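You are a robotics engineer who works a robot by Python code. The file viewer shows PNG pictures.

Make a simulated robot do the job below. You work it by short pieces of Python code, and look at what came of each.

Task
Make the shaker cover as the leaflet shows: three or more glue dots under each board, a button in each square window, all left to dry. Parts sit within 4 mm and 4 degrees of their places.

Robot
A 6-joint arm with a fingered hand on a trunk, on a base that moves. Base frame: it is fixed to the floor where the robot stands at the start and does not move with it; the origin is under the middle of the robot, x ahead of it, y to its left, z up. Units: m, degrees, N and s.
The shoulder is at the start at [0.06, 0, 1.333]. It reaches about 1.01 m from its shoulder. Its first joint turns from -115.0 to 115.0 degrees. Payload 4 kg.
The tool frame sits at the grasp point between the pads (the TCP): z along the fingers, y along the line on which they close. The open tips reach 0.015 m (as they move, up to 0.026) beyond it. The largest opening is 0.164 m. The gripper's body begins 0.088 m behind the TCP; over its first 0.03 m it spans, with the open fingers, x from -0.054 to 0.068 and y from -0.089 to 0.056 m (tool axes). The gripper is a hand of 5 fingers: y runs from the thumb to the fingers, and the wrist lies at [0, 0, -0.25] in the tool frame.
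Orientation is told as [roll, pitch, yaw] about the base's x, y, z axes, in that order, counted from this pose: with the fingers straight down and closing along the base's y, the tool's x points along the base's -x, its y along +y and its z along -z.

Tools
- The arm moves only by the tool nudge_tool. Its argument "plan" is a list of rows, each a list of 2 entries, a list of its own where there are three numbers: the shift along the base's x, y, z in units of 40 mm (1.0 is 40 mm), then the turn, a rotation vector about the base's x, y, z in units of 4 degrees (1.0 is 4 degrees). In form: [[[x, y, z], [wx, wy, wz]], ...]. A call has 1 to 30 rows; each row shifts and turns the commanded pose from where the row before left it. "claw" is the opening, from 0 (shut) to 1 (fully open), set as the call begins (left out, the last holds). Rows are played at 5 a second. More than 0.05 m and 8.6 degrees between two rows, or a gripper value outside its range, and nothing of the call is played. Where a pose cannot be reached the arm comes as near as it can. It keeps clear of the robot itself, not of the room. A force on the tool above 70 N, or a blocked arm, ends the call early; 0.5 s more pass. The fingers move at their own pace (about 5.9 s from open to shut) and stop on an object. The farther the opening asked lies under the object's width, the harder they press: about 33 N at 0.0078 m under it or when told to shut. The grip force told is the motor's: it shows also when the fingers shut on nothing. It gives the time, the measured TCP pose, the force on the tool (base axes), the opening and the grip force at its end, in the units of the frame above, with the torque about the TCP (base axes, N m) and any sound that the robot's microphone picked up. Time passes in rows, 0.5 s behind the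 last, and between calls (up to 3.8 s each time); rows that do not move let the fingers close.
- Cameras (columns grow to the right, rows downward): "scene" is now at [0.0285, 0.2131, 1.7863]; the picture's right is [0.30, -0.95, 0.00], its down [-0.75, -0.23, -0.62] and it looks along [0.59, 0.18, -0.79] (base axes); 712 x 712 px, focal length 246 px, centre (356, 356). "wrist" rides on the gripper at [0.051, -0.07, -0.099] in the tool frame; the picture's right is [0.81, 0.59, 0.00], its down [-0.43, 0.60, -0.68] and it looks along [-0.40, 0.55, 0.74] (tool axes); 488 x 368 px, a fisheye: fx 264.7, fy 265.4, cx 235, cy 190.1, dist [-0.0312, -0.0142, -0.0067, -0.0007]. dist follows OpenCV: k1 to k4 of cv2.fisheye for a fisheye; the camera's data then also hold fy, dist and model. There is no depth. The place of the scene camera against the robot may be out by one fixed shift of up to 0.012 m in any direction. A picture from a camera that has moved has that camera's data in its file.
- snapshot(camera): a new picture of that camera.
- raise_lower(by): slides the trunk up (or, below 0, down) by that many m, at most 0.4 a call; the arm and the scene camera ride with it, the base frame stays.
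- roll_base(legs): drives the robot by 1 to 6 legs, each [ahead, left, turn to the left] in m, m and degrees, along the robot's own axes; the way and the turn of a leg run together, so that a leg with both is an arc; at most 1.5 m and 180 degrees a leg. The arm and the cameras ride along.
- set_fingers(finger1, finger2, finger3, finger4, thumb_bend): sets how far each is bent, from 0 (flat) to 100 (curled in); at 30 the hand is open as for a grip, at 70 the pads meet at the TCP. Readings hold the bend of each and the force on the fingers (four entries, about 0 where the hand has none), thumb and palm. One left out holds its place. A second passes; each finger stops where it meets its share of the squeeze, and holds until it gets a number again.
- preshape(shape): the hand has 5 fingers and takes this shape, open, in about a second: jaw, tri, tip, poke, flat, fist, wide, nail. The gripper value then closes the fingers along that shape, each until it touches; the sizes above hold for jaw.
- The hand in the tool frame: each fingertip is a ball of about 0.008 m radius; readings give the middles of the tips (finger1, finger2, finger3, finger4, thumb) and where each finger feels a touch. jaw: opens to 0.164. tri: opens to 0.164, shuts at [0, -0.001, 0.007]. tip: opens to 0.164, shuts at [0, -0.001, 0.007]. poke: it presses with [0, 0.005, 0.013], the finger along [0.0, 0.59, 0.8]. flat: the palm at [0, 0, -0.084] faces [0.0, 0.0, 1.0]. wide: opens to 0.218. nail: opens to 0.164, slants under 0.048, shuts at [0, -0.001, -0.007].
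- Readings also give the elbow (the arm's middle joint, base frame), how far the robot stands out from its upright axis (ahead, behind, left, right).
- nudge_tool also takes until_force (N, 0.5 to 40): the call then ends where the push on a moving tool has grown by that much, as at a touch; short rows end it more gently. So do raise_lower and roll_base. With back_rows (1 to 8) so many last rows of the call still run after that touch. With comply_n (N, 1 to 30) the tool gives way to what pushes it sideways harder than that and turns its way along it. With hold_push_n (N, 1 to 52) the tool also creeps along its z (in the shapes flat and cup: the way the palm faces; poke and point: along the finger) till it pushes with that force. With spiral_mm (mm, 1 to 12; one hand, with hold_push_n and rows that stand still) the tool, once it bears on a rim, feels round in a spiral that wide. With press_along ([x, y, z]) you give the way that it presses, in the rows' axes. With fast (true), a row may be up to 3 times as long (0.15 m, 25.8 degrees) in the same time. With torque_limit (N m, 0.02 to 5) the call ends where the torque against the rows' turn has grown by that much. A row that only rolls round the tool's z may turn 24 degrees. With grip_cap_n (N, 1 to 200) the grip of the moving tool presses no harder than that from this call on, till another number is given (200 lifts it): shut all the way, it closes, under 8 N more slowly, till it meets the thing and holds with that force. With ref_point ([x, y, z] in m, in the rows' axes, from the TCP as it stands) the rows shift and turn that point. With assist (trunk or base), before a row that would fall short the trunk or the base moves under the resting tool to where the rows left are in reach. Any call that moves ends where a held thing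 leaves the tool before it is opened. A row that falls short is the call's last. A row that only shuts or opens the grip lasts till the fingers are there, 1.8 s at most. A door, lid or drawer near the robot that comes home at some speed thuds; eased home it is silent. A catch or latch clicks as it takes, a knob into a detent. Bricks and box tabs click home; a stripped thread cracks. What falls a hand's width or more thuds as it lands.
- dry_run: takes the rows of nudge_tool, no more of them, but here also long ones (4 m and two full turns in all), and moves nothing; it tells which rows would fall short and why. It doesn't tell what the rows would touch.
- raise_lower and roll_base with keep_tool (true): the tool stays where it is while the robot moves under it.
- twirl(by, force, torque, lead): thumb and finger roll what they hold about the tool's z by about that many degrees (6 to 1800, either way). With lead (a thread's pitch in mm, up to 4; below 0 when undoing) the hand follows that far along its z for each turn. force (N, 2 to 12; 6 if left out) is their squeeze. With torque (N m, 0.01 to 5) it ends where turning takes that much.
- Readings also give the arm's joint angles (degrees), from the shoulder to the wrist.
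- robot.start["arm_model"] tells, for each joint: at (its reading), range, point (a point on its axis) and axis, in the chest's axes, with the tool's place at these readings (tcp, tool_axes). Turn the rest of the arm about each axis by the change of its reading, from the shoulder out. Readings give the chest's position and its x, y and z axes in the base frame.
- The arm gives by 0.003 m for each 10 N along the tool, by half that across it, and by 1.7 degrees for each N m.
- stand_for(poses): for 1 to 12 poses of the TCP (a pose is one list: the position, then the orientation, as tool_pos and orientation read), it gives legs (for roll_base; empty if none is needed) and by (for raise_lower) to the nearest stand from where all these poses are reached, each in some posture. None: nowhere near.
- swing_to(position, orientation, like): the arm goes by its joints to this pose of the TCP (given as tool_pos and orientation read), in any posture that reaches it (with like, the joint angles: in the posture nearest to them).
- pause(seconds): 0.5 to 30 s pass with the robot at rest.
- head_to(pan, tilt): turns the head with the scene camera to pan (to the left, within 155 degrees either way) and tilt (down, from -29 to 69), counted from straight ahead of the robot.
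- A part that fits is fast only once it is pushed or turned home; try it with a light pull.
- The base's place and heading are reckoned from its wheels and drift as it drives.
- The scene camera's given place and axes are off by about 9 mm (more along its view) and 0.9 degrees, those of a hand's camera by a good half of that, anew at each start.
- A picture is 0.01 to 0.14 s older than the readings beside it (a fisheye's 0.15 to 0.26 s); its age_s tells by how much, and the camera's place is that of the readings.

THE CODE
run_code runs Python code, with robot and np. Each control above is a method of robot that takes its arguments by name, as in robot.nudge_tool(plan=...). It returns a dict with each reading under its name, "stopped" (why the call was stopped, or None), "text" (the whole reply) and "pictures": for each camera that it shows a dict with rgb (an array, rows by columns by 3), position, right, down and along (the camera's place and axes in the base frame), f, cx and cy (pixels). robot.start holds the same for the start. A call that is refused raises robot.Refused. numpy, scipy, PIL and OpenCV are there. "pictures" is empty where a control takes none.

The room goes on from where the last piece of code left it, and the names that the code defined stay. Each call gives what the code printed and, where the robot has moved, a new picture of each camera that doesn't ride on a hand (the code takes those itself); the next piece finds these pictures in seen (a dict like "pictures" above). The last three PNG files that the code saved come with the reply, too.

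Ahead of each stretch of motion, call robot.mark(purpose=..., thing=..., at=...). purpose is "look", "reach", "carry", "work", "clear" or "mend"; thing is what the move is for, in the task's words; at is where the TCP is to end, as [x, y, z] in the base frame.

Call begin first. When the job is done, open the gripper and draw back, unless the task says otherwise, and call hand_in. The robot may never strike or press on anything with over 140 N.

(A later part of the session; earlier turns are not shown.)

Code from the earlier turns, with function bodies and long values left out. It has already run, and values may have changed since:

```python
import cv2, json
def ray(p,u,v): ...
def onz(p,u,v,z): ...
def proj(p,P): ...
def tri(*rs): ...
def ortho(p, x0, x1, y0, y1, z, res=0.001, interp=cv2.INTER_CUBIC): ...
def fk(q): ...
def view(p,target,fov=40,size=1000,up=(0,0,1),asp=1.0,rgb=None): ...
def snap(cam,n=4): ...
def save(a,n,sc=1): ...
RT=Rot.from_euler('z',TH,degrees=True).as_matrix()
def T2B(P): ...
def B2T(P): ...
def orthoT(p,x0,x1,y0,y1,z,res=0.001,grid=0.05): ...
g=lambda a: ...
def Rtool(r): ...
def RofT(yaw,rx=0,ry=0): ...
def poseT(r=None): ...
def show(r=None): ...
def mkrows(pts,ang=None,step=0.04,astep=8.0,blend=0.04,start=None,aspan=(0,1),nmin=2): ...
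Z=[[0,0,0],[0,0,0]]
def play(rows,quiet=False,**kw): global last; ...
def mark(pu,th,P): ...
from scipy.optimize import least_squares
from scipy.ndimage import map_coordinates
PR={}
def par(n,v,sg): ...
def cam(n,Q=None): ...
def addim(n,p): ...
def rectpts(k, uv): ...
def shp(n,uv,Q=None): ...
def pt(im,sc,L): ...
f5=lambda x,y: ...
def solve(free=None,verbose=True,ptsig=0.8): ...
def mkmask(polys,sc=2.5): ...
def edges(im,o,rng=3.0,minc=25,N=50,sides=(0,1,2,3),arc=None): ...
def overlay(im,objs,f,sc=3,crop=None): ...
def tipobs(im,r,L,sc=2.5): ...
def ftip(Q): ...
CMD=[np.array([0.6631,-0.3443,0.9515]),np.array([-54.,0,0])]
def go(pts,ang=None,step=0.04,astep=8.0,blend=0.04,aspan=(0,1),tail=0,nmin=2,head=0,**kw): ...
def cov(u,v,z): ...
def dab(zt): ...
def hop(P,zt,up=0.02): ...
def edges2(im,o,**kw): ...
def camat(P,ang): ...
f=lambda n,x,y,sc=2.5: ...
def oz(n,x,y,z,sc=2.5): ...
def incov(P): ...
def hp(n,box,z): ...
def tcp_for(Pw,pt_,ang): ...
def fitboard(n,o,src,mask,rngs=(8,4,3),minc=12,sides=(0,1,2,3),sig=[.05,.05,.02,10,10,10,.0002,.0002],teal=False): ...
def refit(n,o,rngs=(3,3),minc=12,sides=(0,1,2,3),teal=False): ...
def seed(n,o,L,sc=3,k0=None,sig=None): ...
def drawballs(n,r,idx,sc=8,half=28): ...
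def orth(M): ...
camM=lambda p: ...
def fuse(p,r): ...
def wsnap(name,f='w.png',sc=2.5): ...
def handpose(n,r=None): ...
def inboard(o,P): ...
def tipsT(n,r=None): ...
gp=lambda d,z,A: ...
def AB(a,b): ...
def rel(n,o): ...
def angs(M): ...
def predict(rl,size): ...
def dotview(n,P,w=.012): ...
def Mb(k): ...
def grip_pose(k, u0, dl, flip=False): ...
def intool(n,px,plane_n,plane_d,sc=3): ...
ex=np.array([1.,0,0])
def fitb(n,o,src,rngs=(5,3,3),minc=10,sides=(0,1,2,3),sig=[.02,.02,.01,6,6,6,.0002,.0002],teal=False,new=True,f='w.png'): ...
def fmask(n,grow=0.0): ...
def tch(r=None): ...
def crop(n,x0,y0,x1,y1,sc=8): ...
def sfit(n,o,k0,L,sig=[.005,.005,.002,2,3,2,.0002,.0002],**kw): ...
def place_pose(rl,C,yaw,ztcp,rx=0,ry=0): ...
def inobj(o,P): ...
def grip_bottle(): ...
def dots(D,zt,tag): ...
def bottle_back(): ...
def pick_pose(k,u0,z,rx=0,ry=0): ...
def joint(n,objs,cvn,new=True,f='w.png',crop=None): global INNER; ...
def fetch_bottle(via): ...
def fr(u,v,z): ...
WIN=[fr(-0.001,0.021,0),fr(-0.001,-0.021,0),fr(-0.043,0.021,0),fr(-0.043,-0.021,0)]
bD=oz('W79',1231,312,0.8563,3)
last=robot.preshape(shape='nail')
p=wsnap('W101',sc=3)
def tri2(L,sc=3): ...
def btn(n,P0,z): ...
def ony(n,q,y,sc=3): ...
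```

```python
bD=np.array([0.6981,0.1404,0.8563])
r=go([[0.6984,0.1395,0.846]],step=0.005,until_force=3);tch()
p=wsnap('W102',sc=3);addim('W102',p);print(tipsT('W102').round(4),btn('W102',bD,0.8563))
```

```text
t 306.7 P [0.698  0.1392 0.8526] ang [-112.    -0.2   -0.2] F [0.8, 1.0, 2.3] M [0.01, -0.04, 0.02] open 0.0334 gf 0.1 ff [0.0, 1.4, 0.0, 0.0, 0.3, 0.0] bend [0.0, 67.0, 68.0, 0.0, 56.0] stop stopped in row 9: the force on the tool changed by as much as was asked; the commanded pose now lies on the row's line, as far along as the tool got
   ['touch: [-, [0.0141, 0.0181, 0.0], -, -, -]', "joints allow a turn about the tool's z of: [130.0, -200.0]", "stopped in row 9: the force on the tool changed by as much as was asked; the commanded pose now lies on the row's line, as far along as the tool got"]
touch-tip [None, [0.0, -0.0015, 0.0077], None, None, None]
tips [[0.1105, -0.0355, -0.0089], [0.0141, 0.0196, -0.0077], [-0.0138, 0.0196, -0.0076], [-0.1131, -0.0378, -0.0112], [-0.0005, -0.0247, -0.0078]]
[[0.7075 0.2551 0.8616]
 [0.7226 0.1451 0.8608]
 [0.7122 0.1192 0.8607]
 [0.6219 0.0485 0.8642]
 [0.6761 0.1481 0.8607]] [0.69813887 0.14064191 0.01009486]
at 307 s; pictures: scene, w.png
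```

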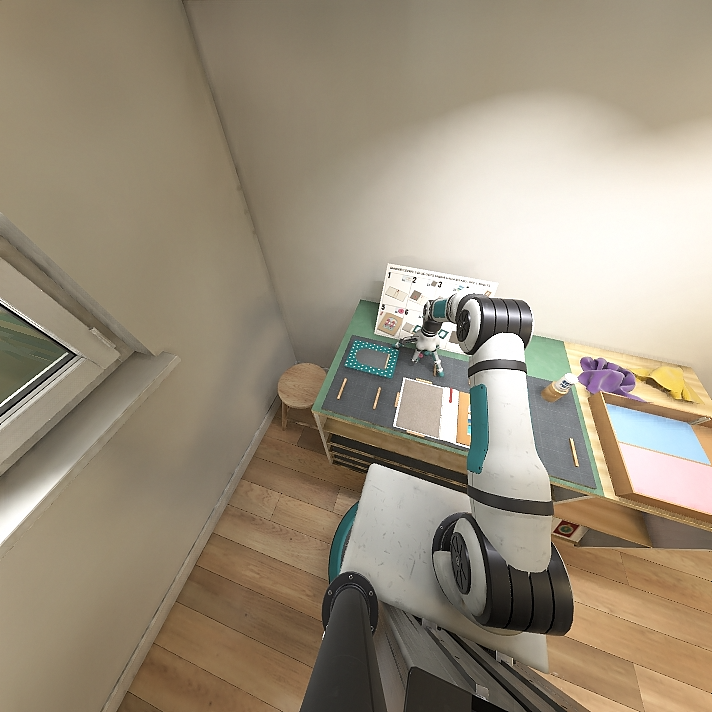

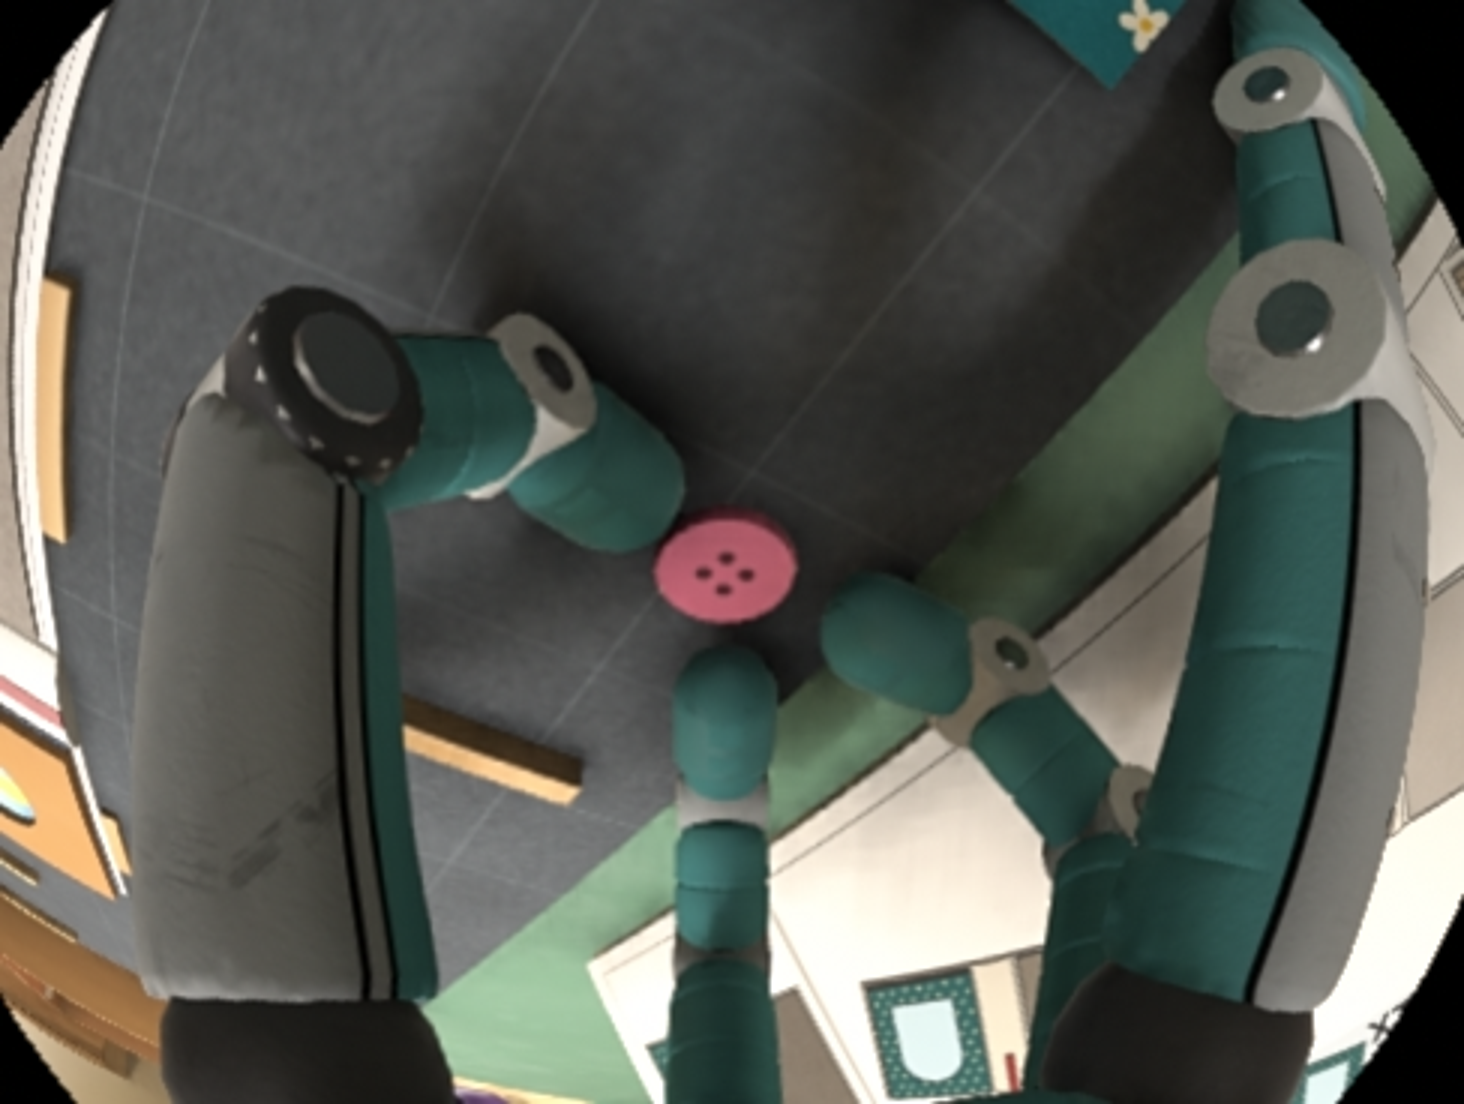

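```python
play([Z]*6,claw=0.0,grip_cap_n=5,hold_push_n=3);tch()
p=wsnap('W103',f=None);addim('W103',p);save(crop('W103',160,110,330,270,6),'w.png')
```

```text
t 309.1 P [0.6985 0.1395 0.8546] ang [-112.     0.1    0.1] F [-2.1, 1.5, 5.7] M [0.07, 0.13, -0.01] open 0.0166 gf 5.1 ff [2.7, 3.1, 2.3, 2.0, 4.4, 0.0] bend [12.0, 72.0, 72.0, 12.0, 60.0] stop None
   ['mean force: [-0.74, 0.89, 4.66]', 'touch: [[0.1039, -0.034, 0.0029], [0.0074, 0.008, -0.0022], [-0.004, 0.0081, -0.0018], [-0.1052, -0.034, 0.0032], [0.0001, -0.0112, -0.0023]]', "joints allow a turn about the tool's z of: [130.0, -200.0]"]
touch-tip [[-0.0001, -0.0001, 0.0058], [-0.0028, -0.0047, 0.005], [0.0044, -0.0054, 0.0065], [-0.0004, -0.0006, 0.0074], [-0.0003, 0.005, 0.006]]
tips [[0.104, -0.0339, -0.0029], [0.0102, 0.0127, -0.0072], [-0.0084, 0.0135, -0.0083], [-0.1048, -0.0334, -0.0042], [0.0004, -0.0162, -0.0083]]
at 309 s; pictures: scene, w.png
```

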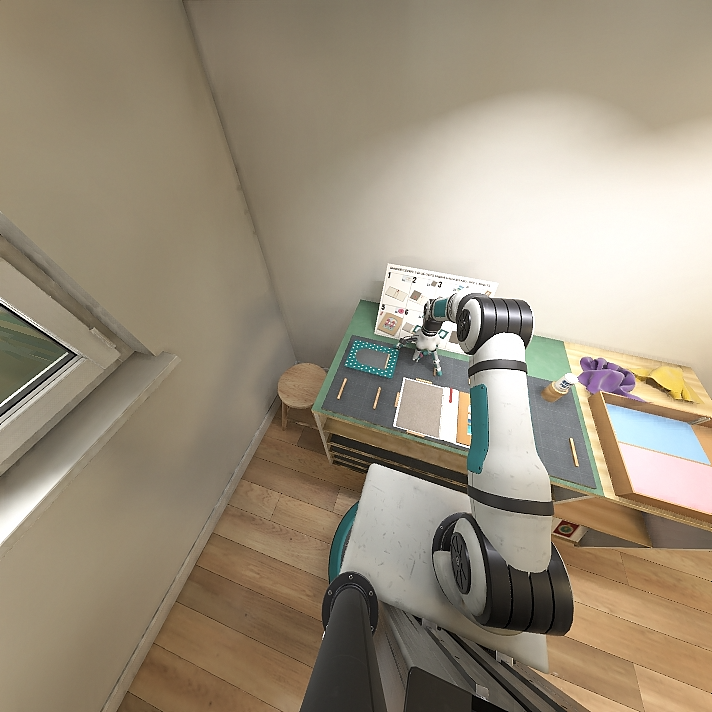

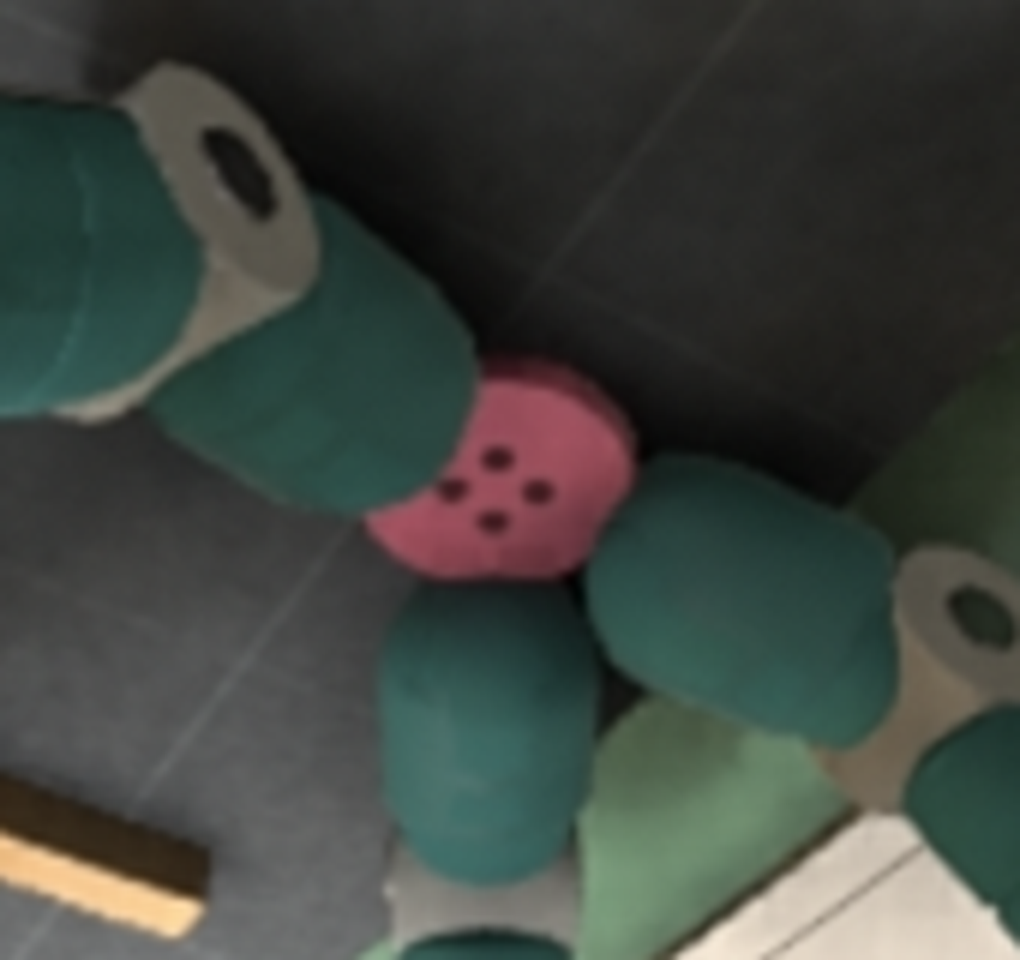

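```python
CMD[0]=np.array([0.6984,0.1395,0.8535])
mark('carry','button',[WIN[0][0],WIN[0][1],0.864])
r=go([CMD[0]+[0,0,0.036]],step=0.008,tail=1);tch()
p=wsnap('W104',sc=3);addim('W104',p)
```

```text
t 311.0 P [0.6971 0.1406 0.8894] ang [-112.     0.     0.1] F [-0.4, 0.1, -0.3] M [-0.02, 0.01, 0.0] open 0.0166 gf 5.0 ff [0.0, 2.8, 2.4, 0.0, 4.5, 0.0] bend [17.0, 72.0, 72.0, 16.0, 60.0] stop None
   ['touch: [-, [0.0065, 0.0081, -0.0015], [-0.0049, 0.0085, -0.0012], -, [0.0004, -0.0108, -0.0015]]', "joints allow a turn about the tool's z of: [130.0, -200.0]"]
touch-tip [None, [-0.0037, -0.0046, 0.0057], [0.0035, -0.005, 0.0071], None, [0.0, 0.0054, 0.0068]]
tips [[0.0993, -0.0317, 0.0007], [0.0102, 0.0127, -0.0072], [-0.0084, 0.0135, -0.0083], [-0.1014, -0.0328, -0.0007], [0.0004, -0.0162, -0.0083]]
at 311 s; pictures: scene, w.png
```

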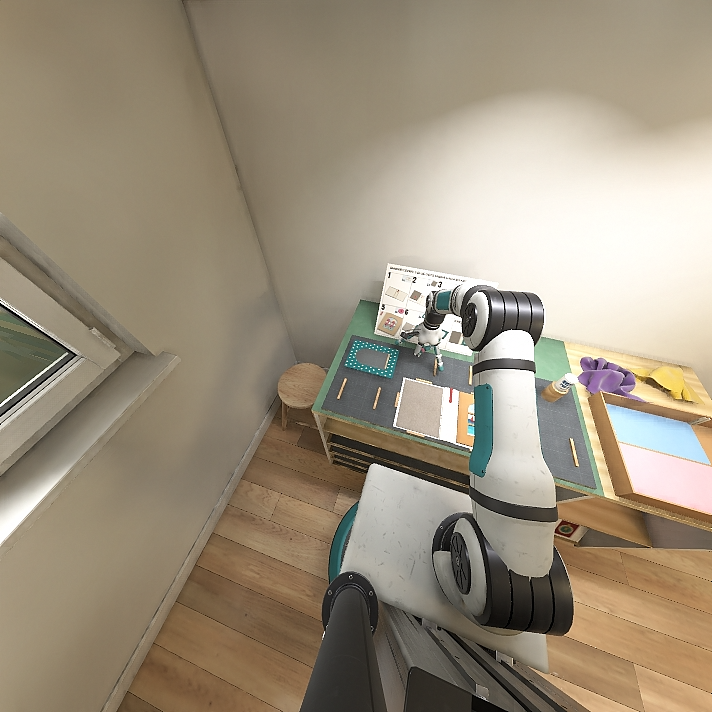

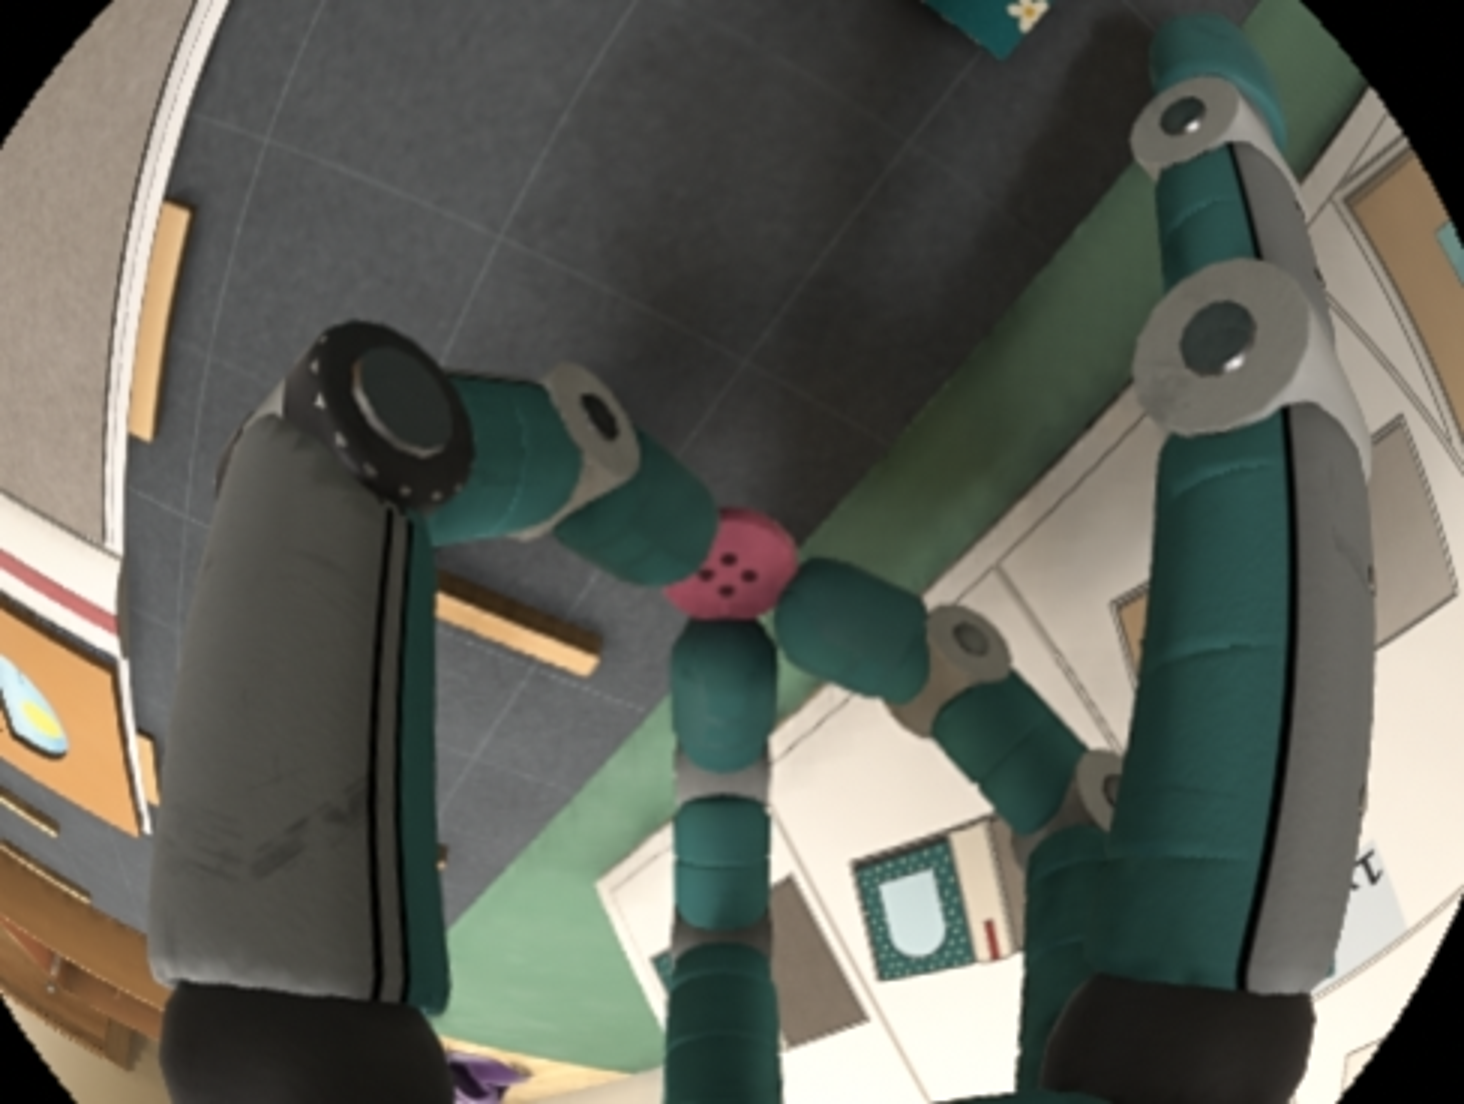

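```python
ez=np.array([0,0,1.]);BT=intool('W104',(728,575),ez,-0.0032);print(BT)
aB=[-135,0,0]
PW=tcp_for(WIN[0],BT*[1,1,0],aB);PW[2]=0.876
r=go([[0.66,0.10,0.897],[PW[0]+0.01,PW[1]+0.01,0.893],PW],ang=aB,step=0.04,blend=0.02,aspan=(0,0.9),tail=1);tch()
p=wsnap('W105',sc=3);addim('W105',p)
```

```text
[ 0.00140515  0.0006726  -0.0032    ]
t 313.8 P [ 0.4752 -0.0785  0.8755] ang [-135.1   -0.1    0.1] F [-0.7, 0.4, 0.3] M [-0.01, -0.03, 0.01] open 0.0162 gf 5.0 ff [0.0, 2.2, 1.7, 0.0, 3.7, 0.1] bend [19.0, 72.0, 72.0, 19.0, 60.0] stop None
   ['touch: [-, [0.008, 0.0083, -0.0004], [-0.005, 0.0087, -0.0004], -, [0.0005, -0.0111, -0.002]]', "joints allow a turn about the tool's z of: [140.0, -200.0]"]
touch-tip [None, [-0.0022, -0.0044, 0.0068], [0.0039, -0.0033, 0.0076], None, [0.0001, 0.0051, 0.0063]]
tips [[0.0965, -0.0321, 0.0012], [0.0102, 0.0127, -0.0072], [-0.0089, 0.012, -0.008], [-0.0966, -0.0311, 0.0022], [0.0004, -0.0162, -0.0083]]
at 314 s; pictures: scene, w.png
```

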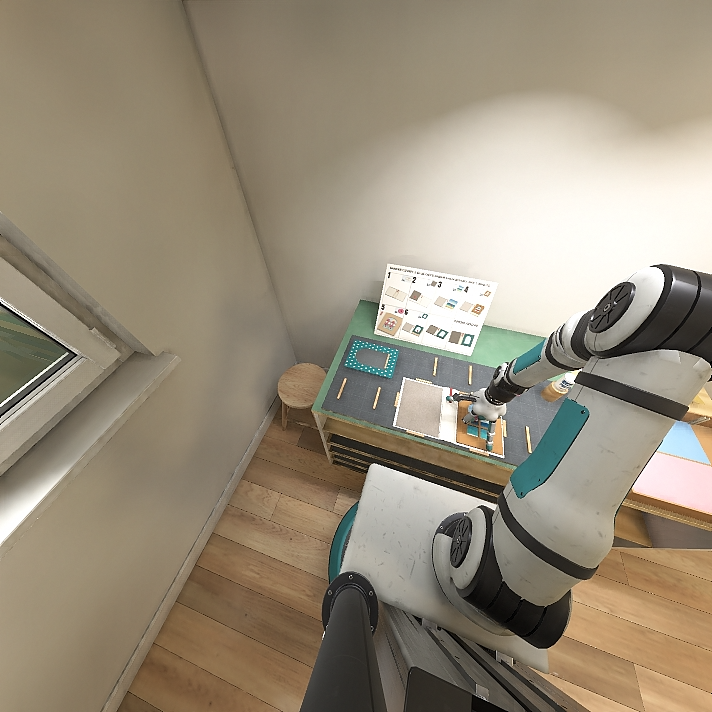

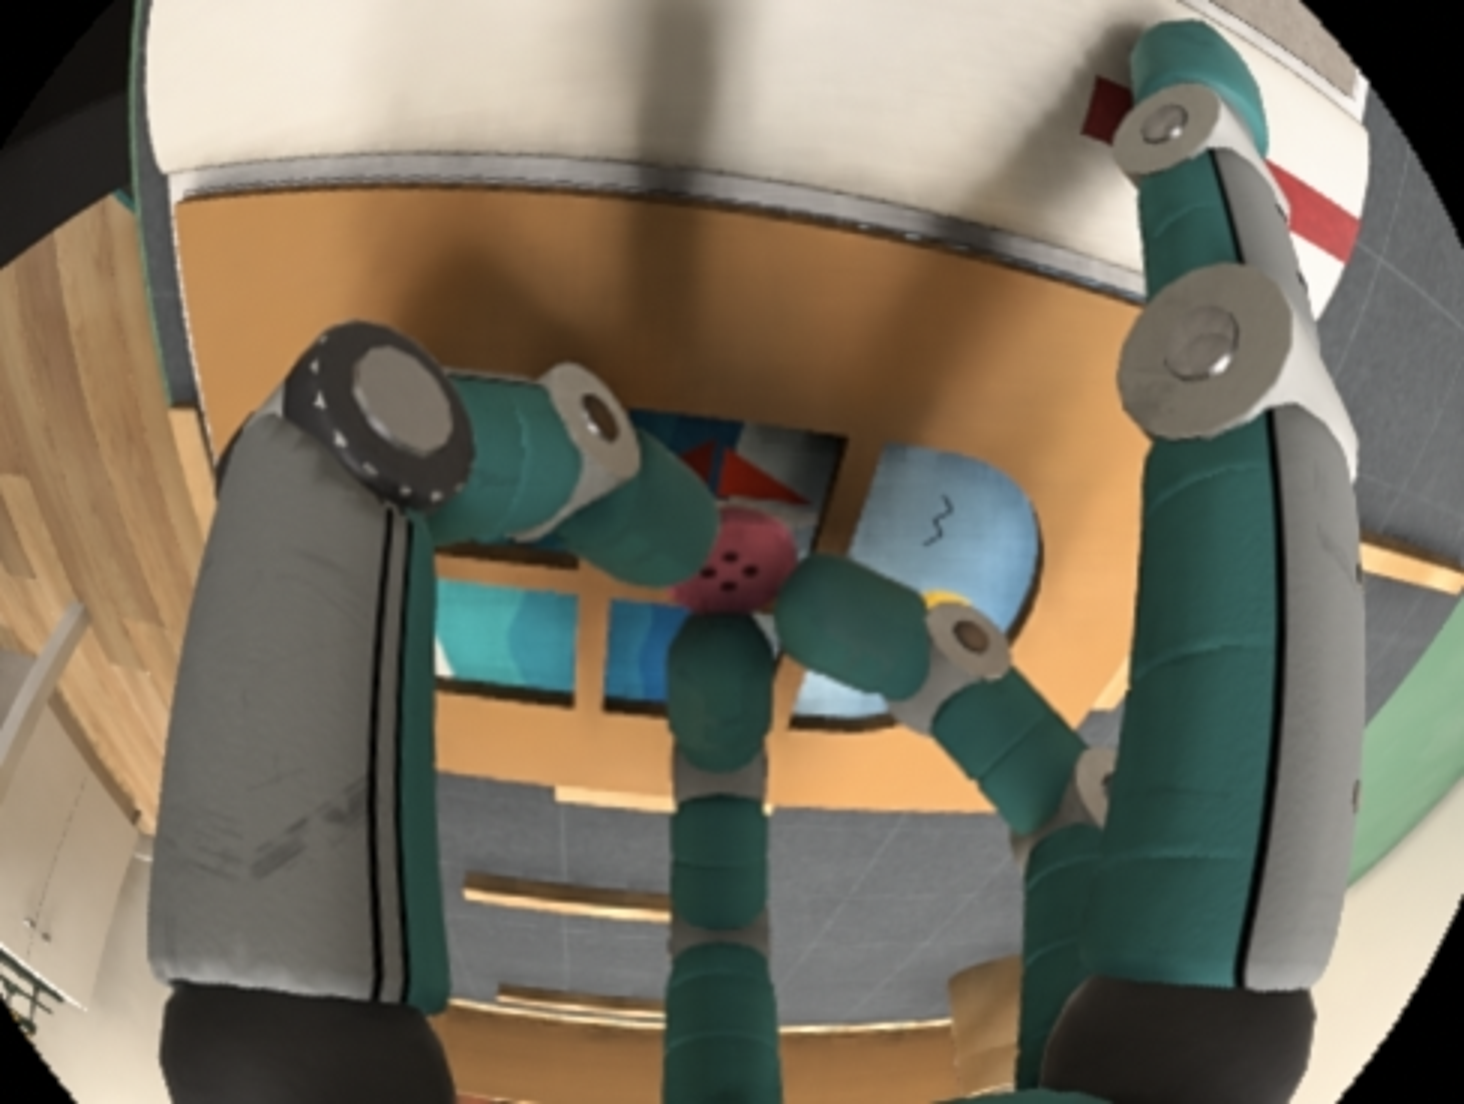

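```python
r=go([CMD[0]+[0,0,-0.004]],nmin=2,tail=2,grip_cap_n=2);tch();print(last['fingertips'])
if r['stopped']: CMD[:]=list(poseT())
p=wsnap('W106',f=None);addim('W106',p);save(crop('W106',160,110,330,270,6),'w.png')
```

```text
t 315.1 P [ 0.4735 -0.0787  0.8724] ang [-135.1   -0.1    0.1] F [-0.3, -0.9, -0.4] M [0.01, 0.04, 0.07] open 0.017 gf 2.0 ff [0.0, 1.2, 0.3, 0.0, 1.5, 0.1] bend [11.0, 72.0, 72.0, 12.0, 60.0] stop None
   ['mean force: [-0.26, 0.05, -0.25]', 'touch: [-, [0.0073, 0.0084, -0.0002], [-0.0049, 0.0087, -0.0004], -, [-0.0003, -0.0113, -0.0019]]', "joints allow a turn about the tool's z of: [140.0, -200.0]"]
touch-tip [None, [-0.0029, -0.0043, 0.007], [0.004, -0.0035, 0.0066], None, [-0.0007, 0.0049, 0.0064]]
tips [[0.1067, -0.0349, -0.0053], [0.0102, 0.0127, -0.0072], [-0.0089, 0.0122, -0.007], [-0.1053, -0.0342, -0.0043], [0.0004, -0.0162, -0.0083]]
[[0.1067, -0.0349, -0.0053], [0.0102, 0.0127, -0.0072], [-0.0089, 0.0122, -0.007], [-0.1053, -0.0342, -0.0043], [0.0004, -0.0162, -0.0083]]
at 315 s; pictures: scene, w.png
```

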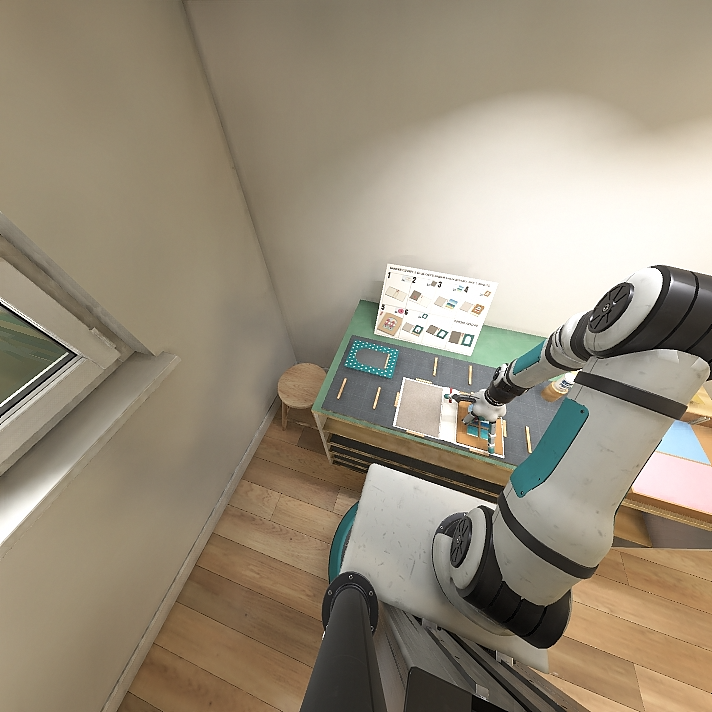

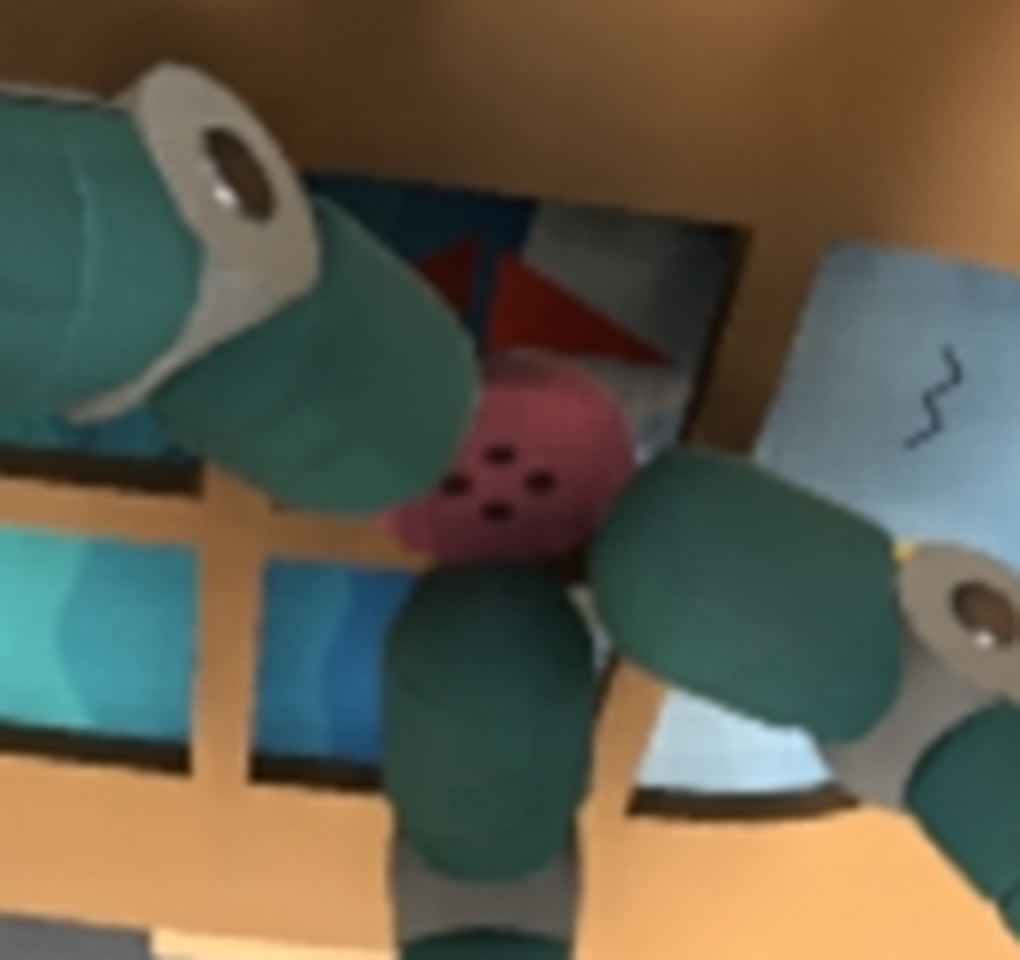

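```python
print(oz('W106',160+750/6,110+227/6,0.8612,1).round(4),fr(0.017,0.039,0).round(4))
r=go([CMD[0]+[0,0,-0.0075]],step=0.004,quiet=False)
if r['stopped']: CMD[:]=list(poseT())
mark('clear','button',[CMD[0][0],CMD[0][1],0.89])
play([Z],claw=0.2)
p=wsnap('W107',f=None);addim('W107',p);save(crop('W107',160,110,330,270,6),'w.png');print(btn('W107',WIN[0],0.860),WIN[0])
```

```text
[ 0.4922 -0.0603  0.8612] [ 0.4928 -0.0601  0.    ]
t 316.0 P [ 0.4741 -0.0797  0.8648] ang [-135.1   -0.1    0.1] F [-0.1, 0.0, 0.2] M [-0.04, -0.01, 0.02] open 0.0165 gf 1.4 ff [0.0, 0.9, 0.7, 0.3, 1.5, 0.1] bend [12.0, 72.0, 72.0, 13.0, 60.0] stop None
   ['touch: [-, [0.0081, 0.0082, -0.0004], [-0.0047, 0.0084, 0.0002], -, [0.0002, -0.0109, -0.0024]]', "joints allow a turn about the tool's z of: [140.0, -200.0]"]
t 317.7 P [ 0.4738 -0.0794  0.8647] ang [-135.    -0.    -0.1] F [-0.3, -0.5, -0.1] M [-0.02, 0.0, -0.02] open 0.0324 gf 0.0 ff [0.1, 0.0, 0.1, 0.0, 0.0, 0.0] bend [0.0, 67.0, 68.0, 7.0, 56.0] stop None
   ['mean force: [0.15, 0.22, -0.04]', "joints allow a turn about the tool's z of: [140.0, -200.0]"]
[ 0.47444211 -0.07846863  0.00995973] [ 0.47507458 -0.07833284  0.        ]
at 318 s; pictures: scene, w.png
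```

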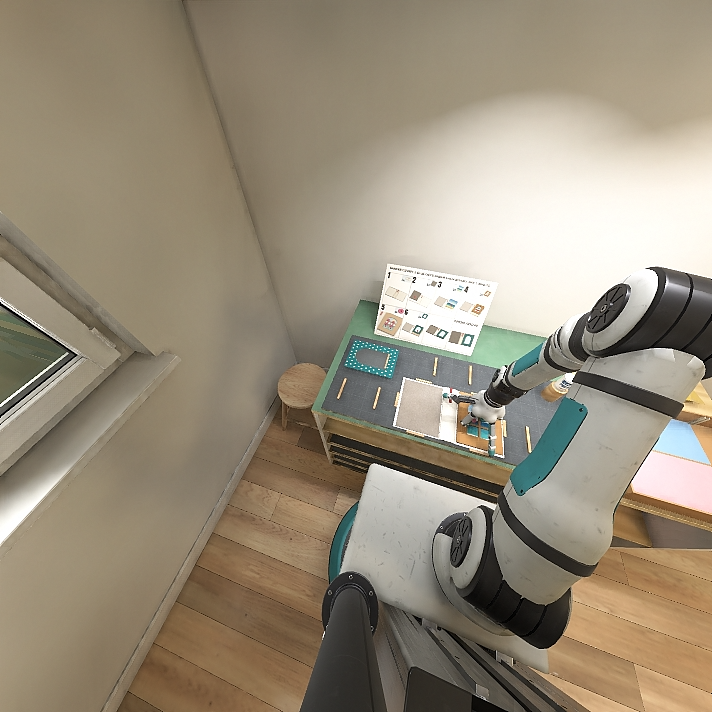

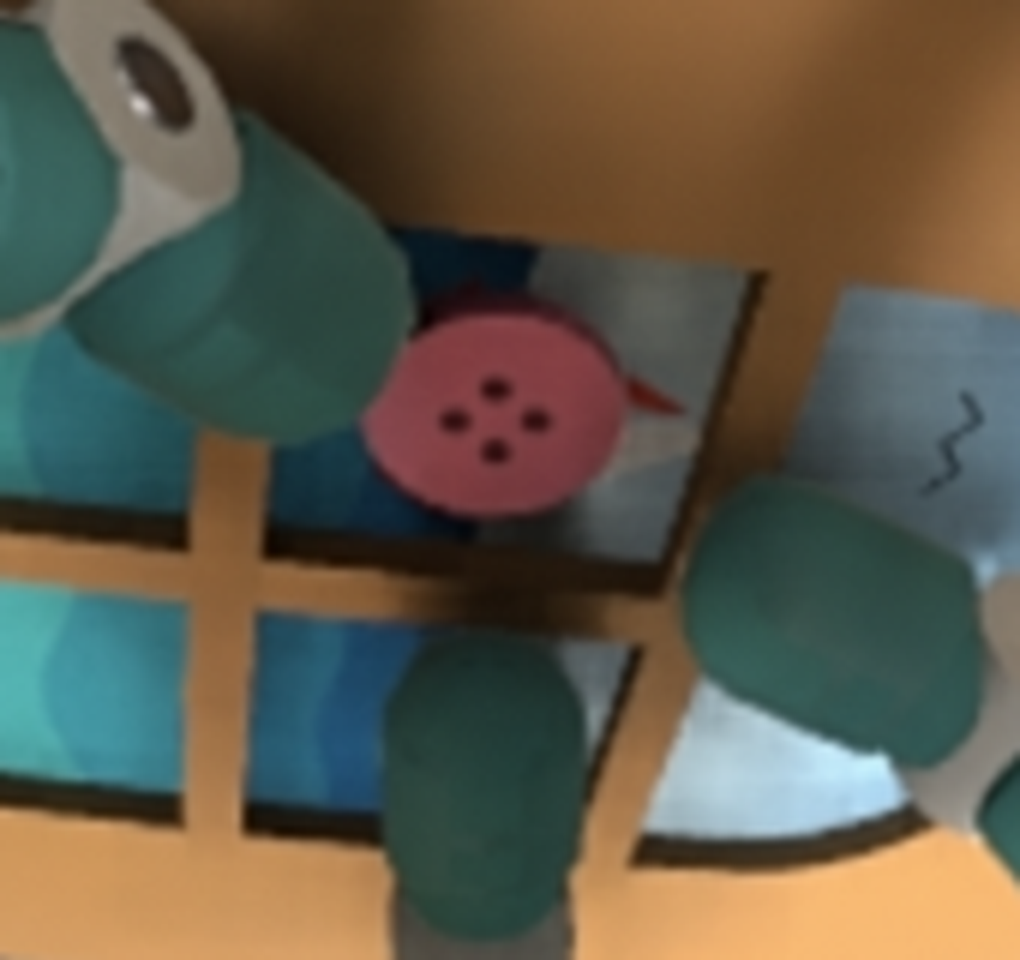

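```python
def to_button(name,yaw,n):
    b=PR[name];a=[yaw,0,0];P=tcp_for([b[0],b[1],0],[0.0009,0.0003,0],a);P[2]=0.876
    mark('reach','button',[P[0],P[1],0.861])
    c=CMD[0].copy()
    r=go([[c[0],c[1],0.895],[P[0],P[1],0.897],P],ang=a,step=0.04,blend=0.02,aspan=(0.1,0.9),tail=1)
    p=wsnap(n,f=None);addim(n,p);save(crop(n,120,80,370,290,4),'w.png');x=btn(n,b,0.8643);print(x,b,tipsT(n).round(4))
    return x
xB=to_button('bB',-150,'W108')
```

```text
t 319.8 P [ 0.6275 -0.1733  0.8737] ang [-149.9   -0.     0.2] F [-0.5, 0.9, 0.4] M [0.0, 0.06, 0.01] open 0.0326 gf 0.0 ff [0.0, 0.0, 0.0, 0.0, 0.0, 0.0] bend [0.0, 67.0, 68.0, 0.0, 56.0] stop None
   ["joints allow a turn about the tool's z of: [130.0, -210.0]"]
[ 0.62953541 -0.17360482  0.01027081] [ 0.62806866 -0.17434724  0.86432584  0.01088329] [[ 0.7076 -0.0853  0.8852]
 [ 0.6507 -0.1845  0.8816]
 [ 0.6261 -0.1975  0.8833]
 [ 0.5129 -0.198   0.8867]
 [ 0.6157 -0.153   0.8824]]
at 320 s; pictures: scene, w.png
```

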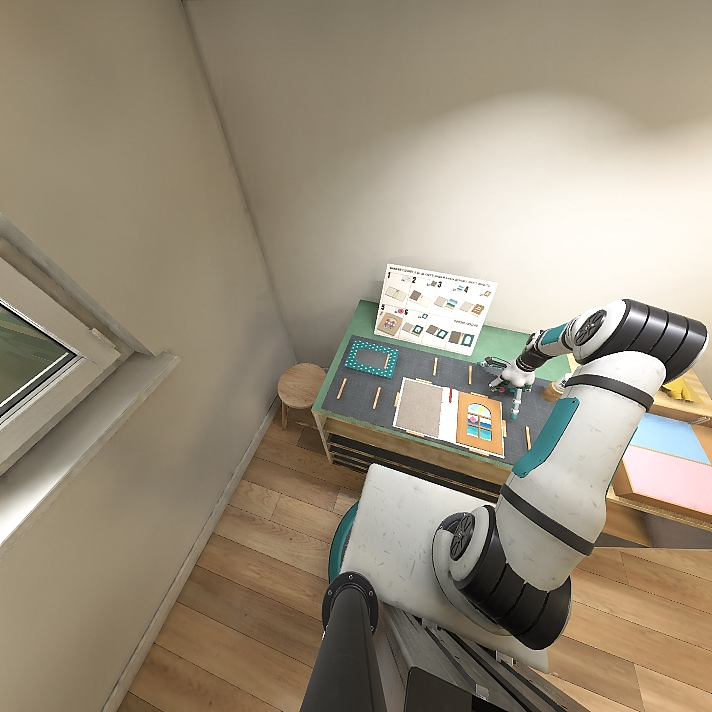

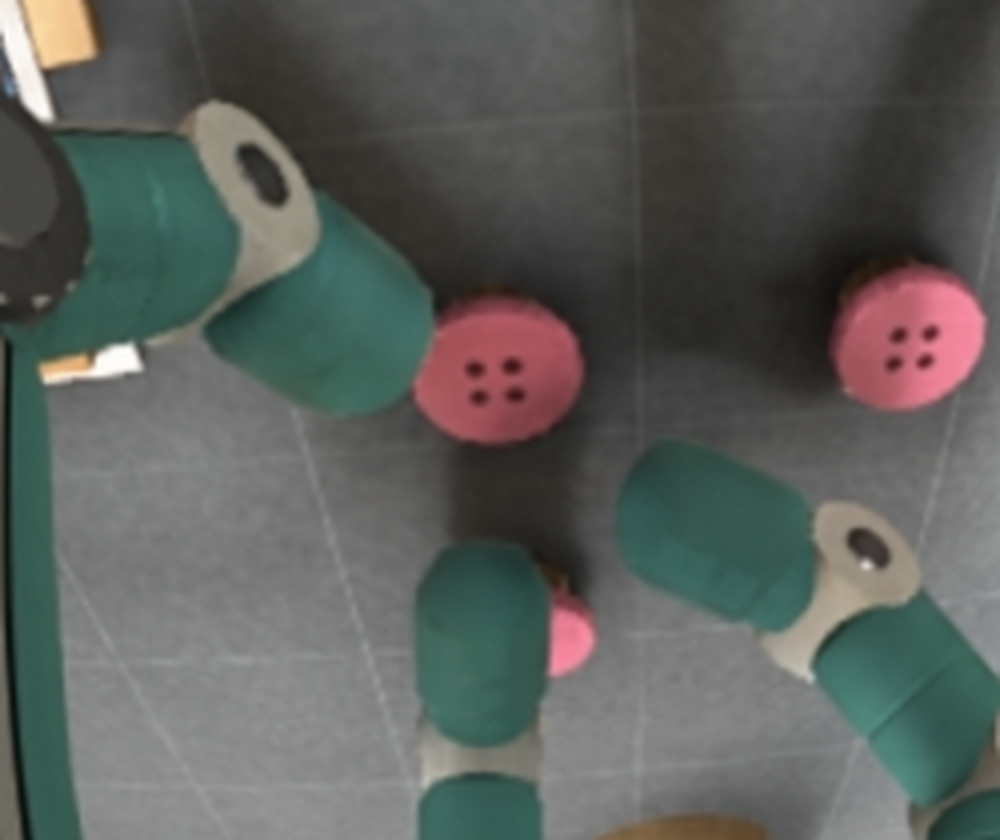

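```python
def holes(n,P0,z):
    p=cam(n);x=btn(n,P0,z);g=np.arange(-0.0065,0.0066,0.0002);X,Y=np.meshgrid(g,g)
    uv=proj(p,T2B(np.c_[x[0]+X.ravel(),x[1]+Y.ravel(),np.full(X.size,z)]))
    v=map_coordinates(p['rgb'][...,0].astype(float),[uv[:,1],uv[:,0]],order=1).reshape(X.shape)
    m=(np.hypot(X,Y)<0.0062);w=np.clip(0.85*np.median(v[m])-v,0,None)*m
    return np.array([x[0]+(w*X).sum()/w.sum(),x[1]+(w*Y).sum()/w.sum(),z])
def down_button(name,n0,n1,z=0.8613):
    b=holes(n0,PR[name],0.8643);P=tcp_for(b,[0.0009,0.0003,0],CMD[1]);P[2]=z;print(b.round(4),P.round(4))
    r=go([P],step=0.006)
    p=wsnap(n1,f=None);addim(n1,p);save(crop(n1,160,110,330,270,6),'w.png')
    b=holes(n1,b,0.8643);Ph,M=handpose(n1);print('button in tool',(M.T@(b-Ph)).round(4),b.round(4))
down_button('bB','W108','W109')
Ph,M=handpose('W102');print('ref',(M.T@(holes('W102',bD,0.8563)-Ph)).round(4))
```

```text
[ 0.6298 -0.1747  0.8643] [ 0.6288 -0.1749  0.8613]
t 320.9 P [ 0.6296 -0.177   0.8612] ang [-149.9    0.     0.1] F [0.9, 0.2, 0.4] M [0.02, -0.03, 0.0] open 0.0326 gf 0.1 ff [0.0, 0.0, 0.0, 0.0, 0.0, 0.0] bend [0.0, 67.0, 68.0, 0.0, 56.0] stop None
   ["joints allow a turn about the tool's z of: [130.0, -210.0]"]
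button in tool [ 0.0013 -0.0012 -0.0037] [ 0.6302 -0.1754  0.8643]
ref [ 0.0018 -0.0007 -0.0043]
at 321 s; pictures: scene, w.png
```

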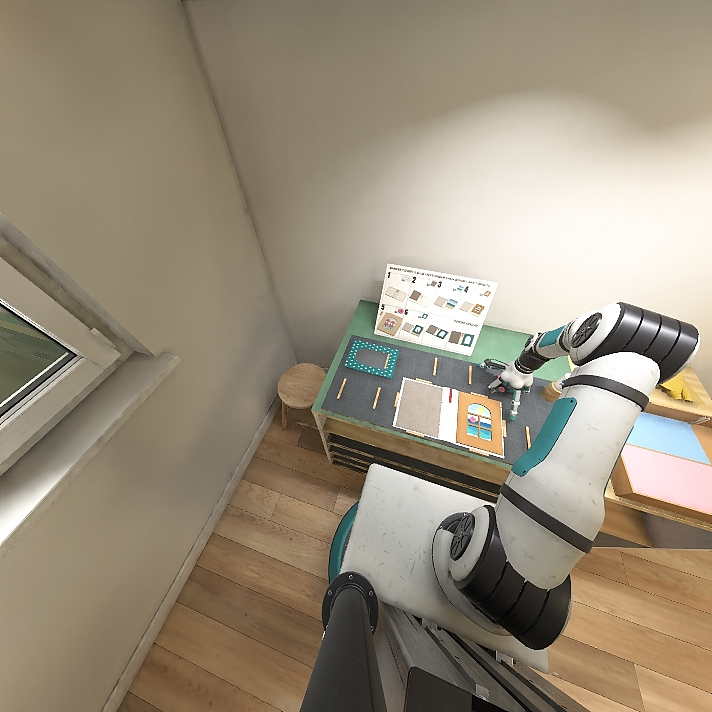

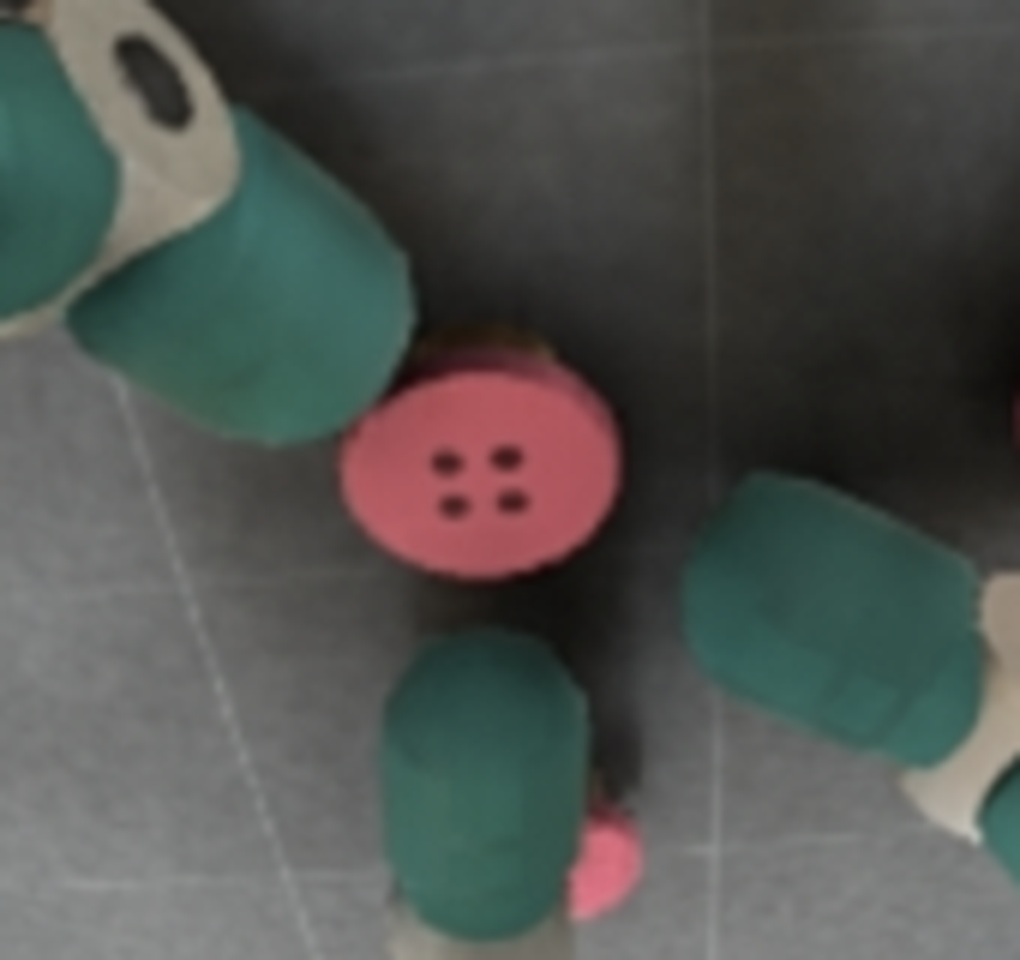

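```python
def bwidth(n,b):
    p=cam(n);o=B2T(p['position']);d=(b-o)[:2];d/=np.linalg.norm(d);t=np.array([-d[1],d[0]]);s_=np.arange(0.007,0.0145,0.00005);out=[]
    for sg in(1,-1):
        pr=0
        for off in(-0.0007,0,0.0007):
            uv=proj(p,T2B(np.c_[b[:2]+d*off+sg*s_[:,None]*t,np.full(len(s_),b[2])]));a=(p['rgb'].astype(float)/255)**2.2
            pr=pr+map_coordinates(a[...,0]-a[...,1],[uv[:,1],uv[:,0]],order=1)
        h=np.median(pr[:30])/2;i=np.argmax(pr<h);out.append(s_[i])
    return np.sum(out)
for n,b,z in [('W101',bD,0.8563),('W102',bD,0.8563),('W79',bD,0.8563),('W108',PR['bB'],0.8643),('W109',PR['bB'],0.8643),('W108',PR['bC'],0.8643),('Wo3',PR['bB'],0.8643),('Wp3',PR['bB'],0.8643),('W78',PR['bB'],0.8643)]:
    h=holes(n,b,z);print(n,h.round(4),round(bwidth(n,h),5))
```

```text
W101 [0.6981 0.1406 0.8563] 0.01795
W102 [0.6981 0.1407 0.8563] 0.02095
W79 [0.6987 0.1407 0.8563] 0.02095
W108 [ 0.6298 -0.1747  0.8643] 0.0208
W109 [ 0.6302 -0.1754  0.8643] 0.02075
W108 [ 0.6834 -0.1734  0.8643] 0.02085
Wo3 [ 0.6295 -0.1758  0.8643] 0.0218
Wp3 [ 0.6302 -0.176   0.8643] 0.02165
W78 [ 0.6259 -0.1743  0.8643] 0.02115
at 321 s; pictures: none, as the robot has not moved
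```

```python
def pinch(n):
    play([Z]*2,claw=0.0,grip_cap_n=2.5,quiet=True)
    for i in range(3):
        f_=last['finger forces']
        if f_[4]>1.0 and f_[1]+f_[2]>1.0: break
        play([Z]*2,quiet=True)
    show();tch()
    p=wsnap(n,f=None);addim(n,p);save(crop(n,160,110,330,270,6),'w.png')
pinch('W110')
```

```text
t 322.6 P [ 0.6294 -0.1769  0.8616] ang [-149.9    0.     0.1] F [0.3, -0.1, 0.2] M [0.0, 0.0, 0.01] open 0.0159 gf 2.6 ff [0.0, 1.5, 1.6, 0.1, 2.7, 0.1] bend [11.0, 72.0, 72.0, 12.0, 61.0] stop None
   ['mean force: [0.14, 0.18, 0.56]', 'touch: [-, [0.0072, 0.009, -0.0015], [-0.0059, 0.0105, -0.0002], -, [-0.0014, -0.0099, -0.0008]]', "joints allow a turn about the tool's z of: [130.0, -210.0]"]
touch-tip [None, [-0.0025, -0.0046, 0.006], [0.0044, -0.0041, 0.0076], None, [-0.0013, 0.005, 0.0057]]
tips [[0.1068, -0.0349, -0.0042], [0.0097, 0.0136, -0.0075], [-0.0103, 0.0146, -0.0078], [-0.1064, -0.034, -0.0051], [-0.0001, -0.0149, -0.0065]]
at 323 s; pictures: scene, w.png
```

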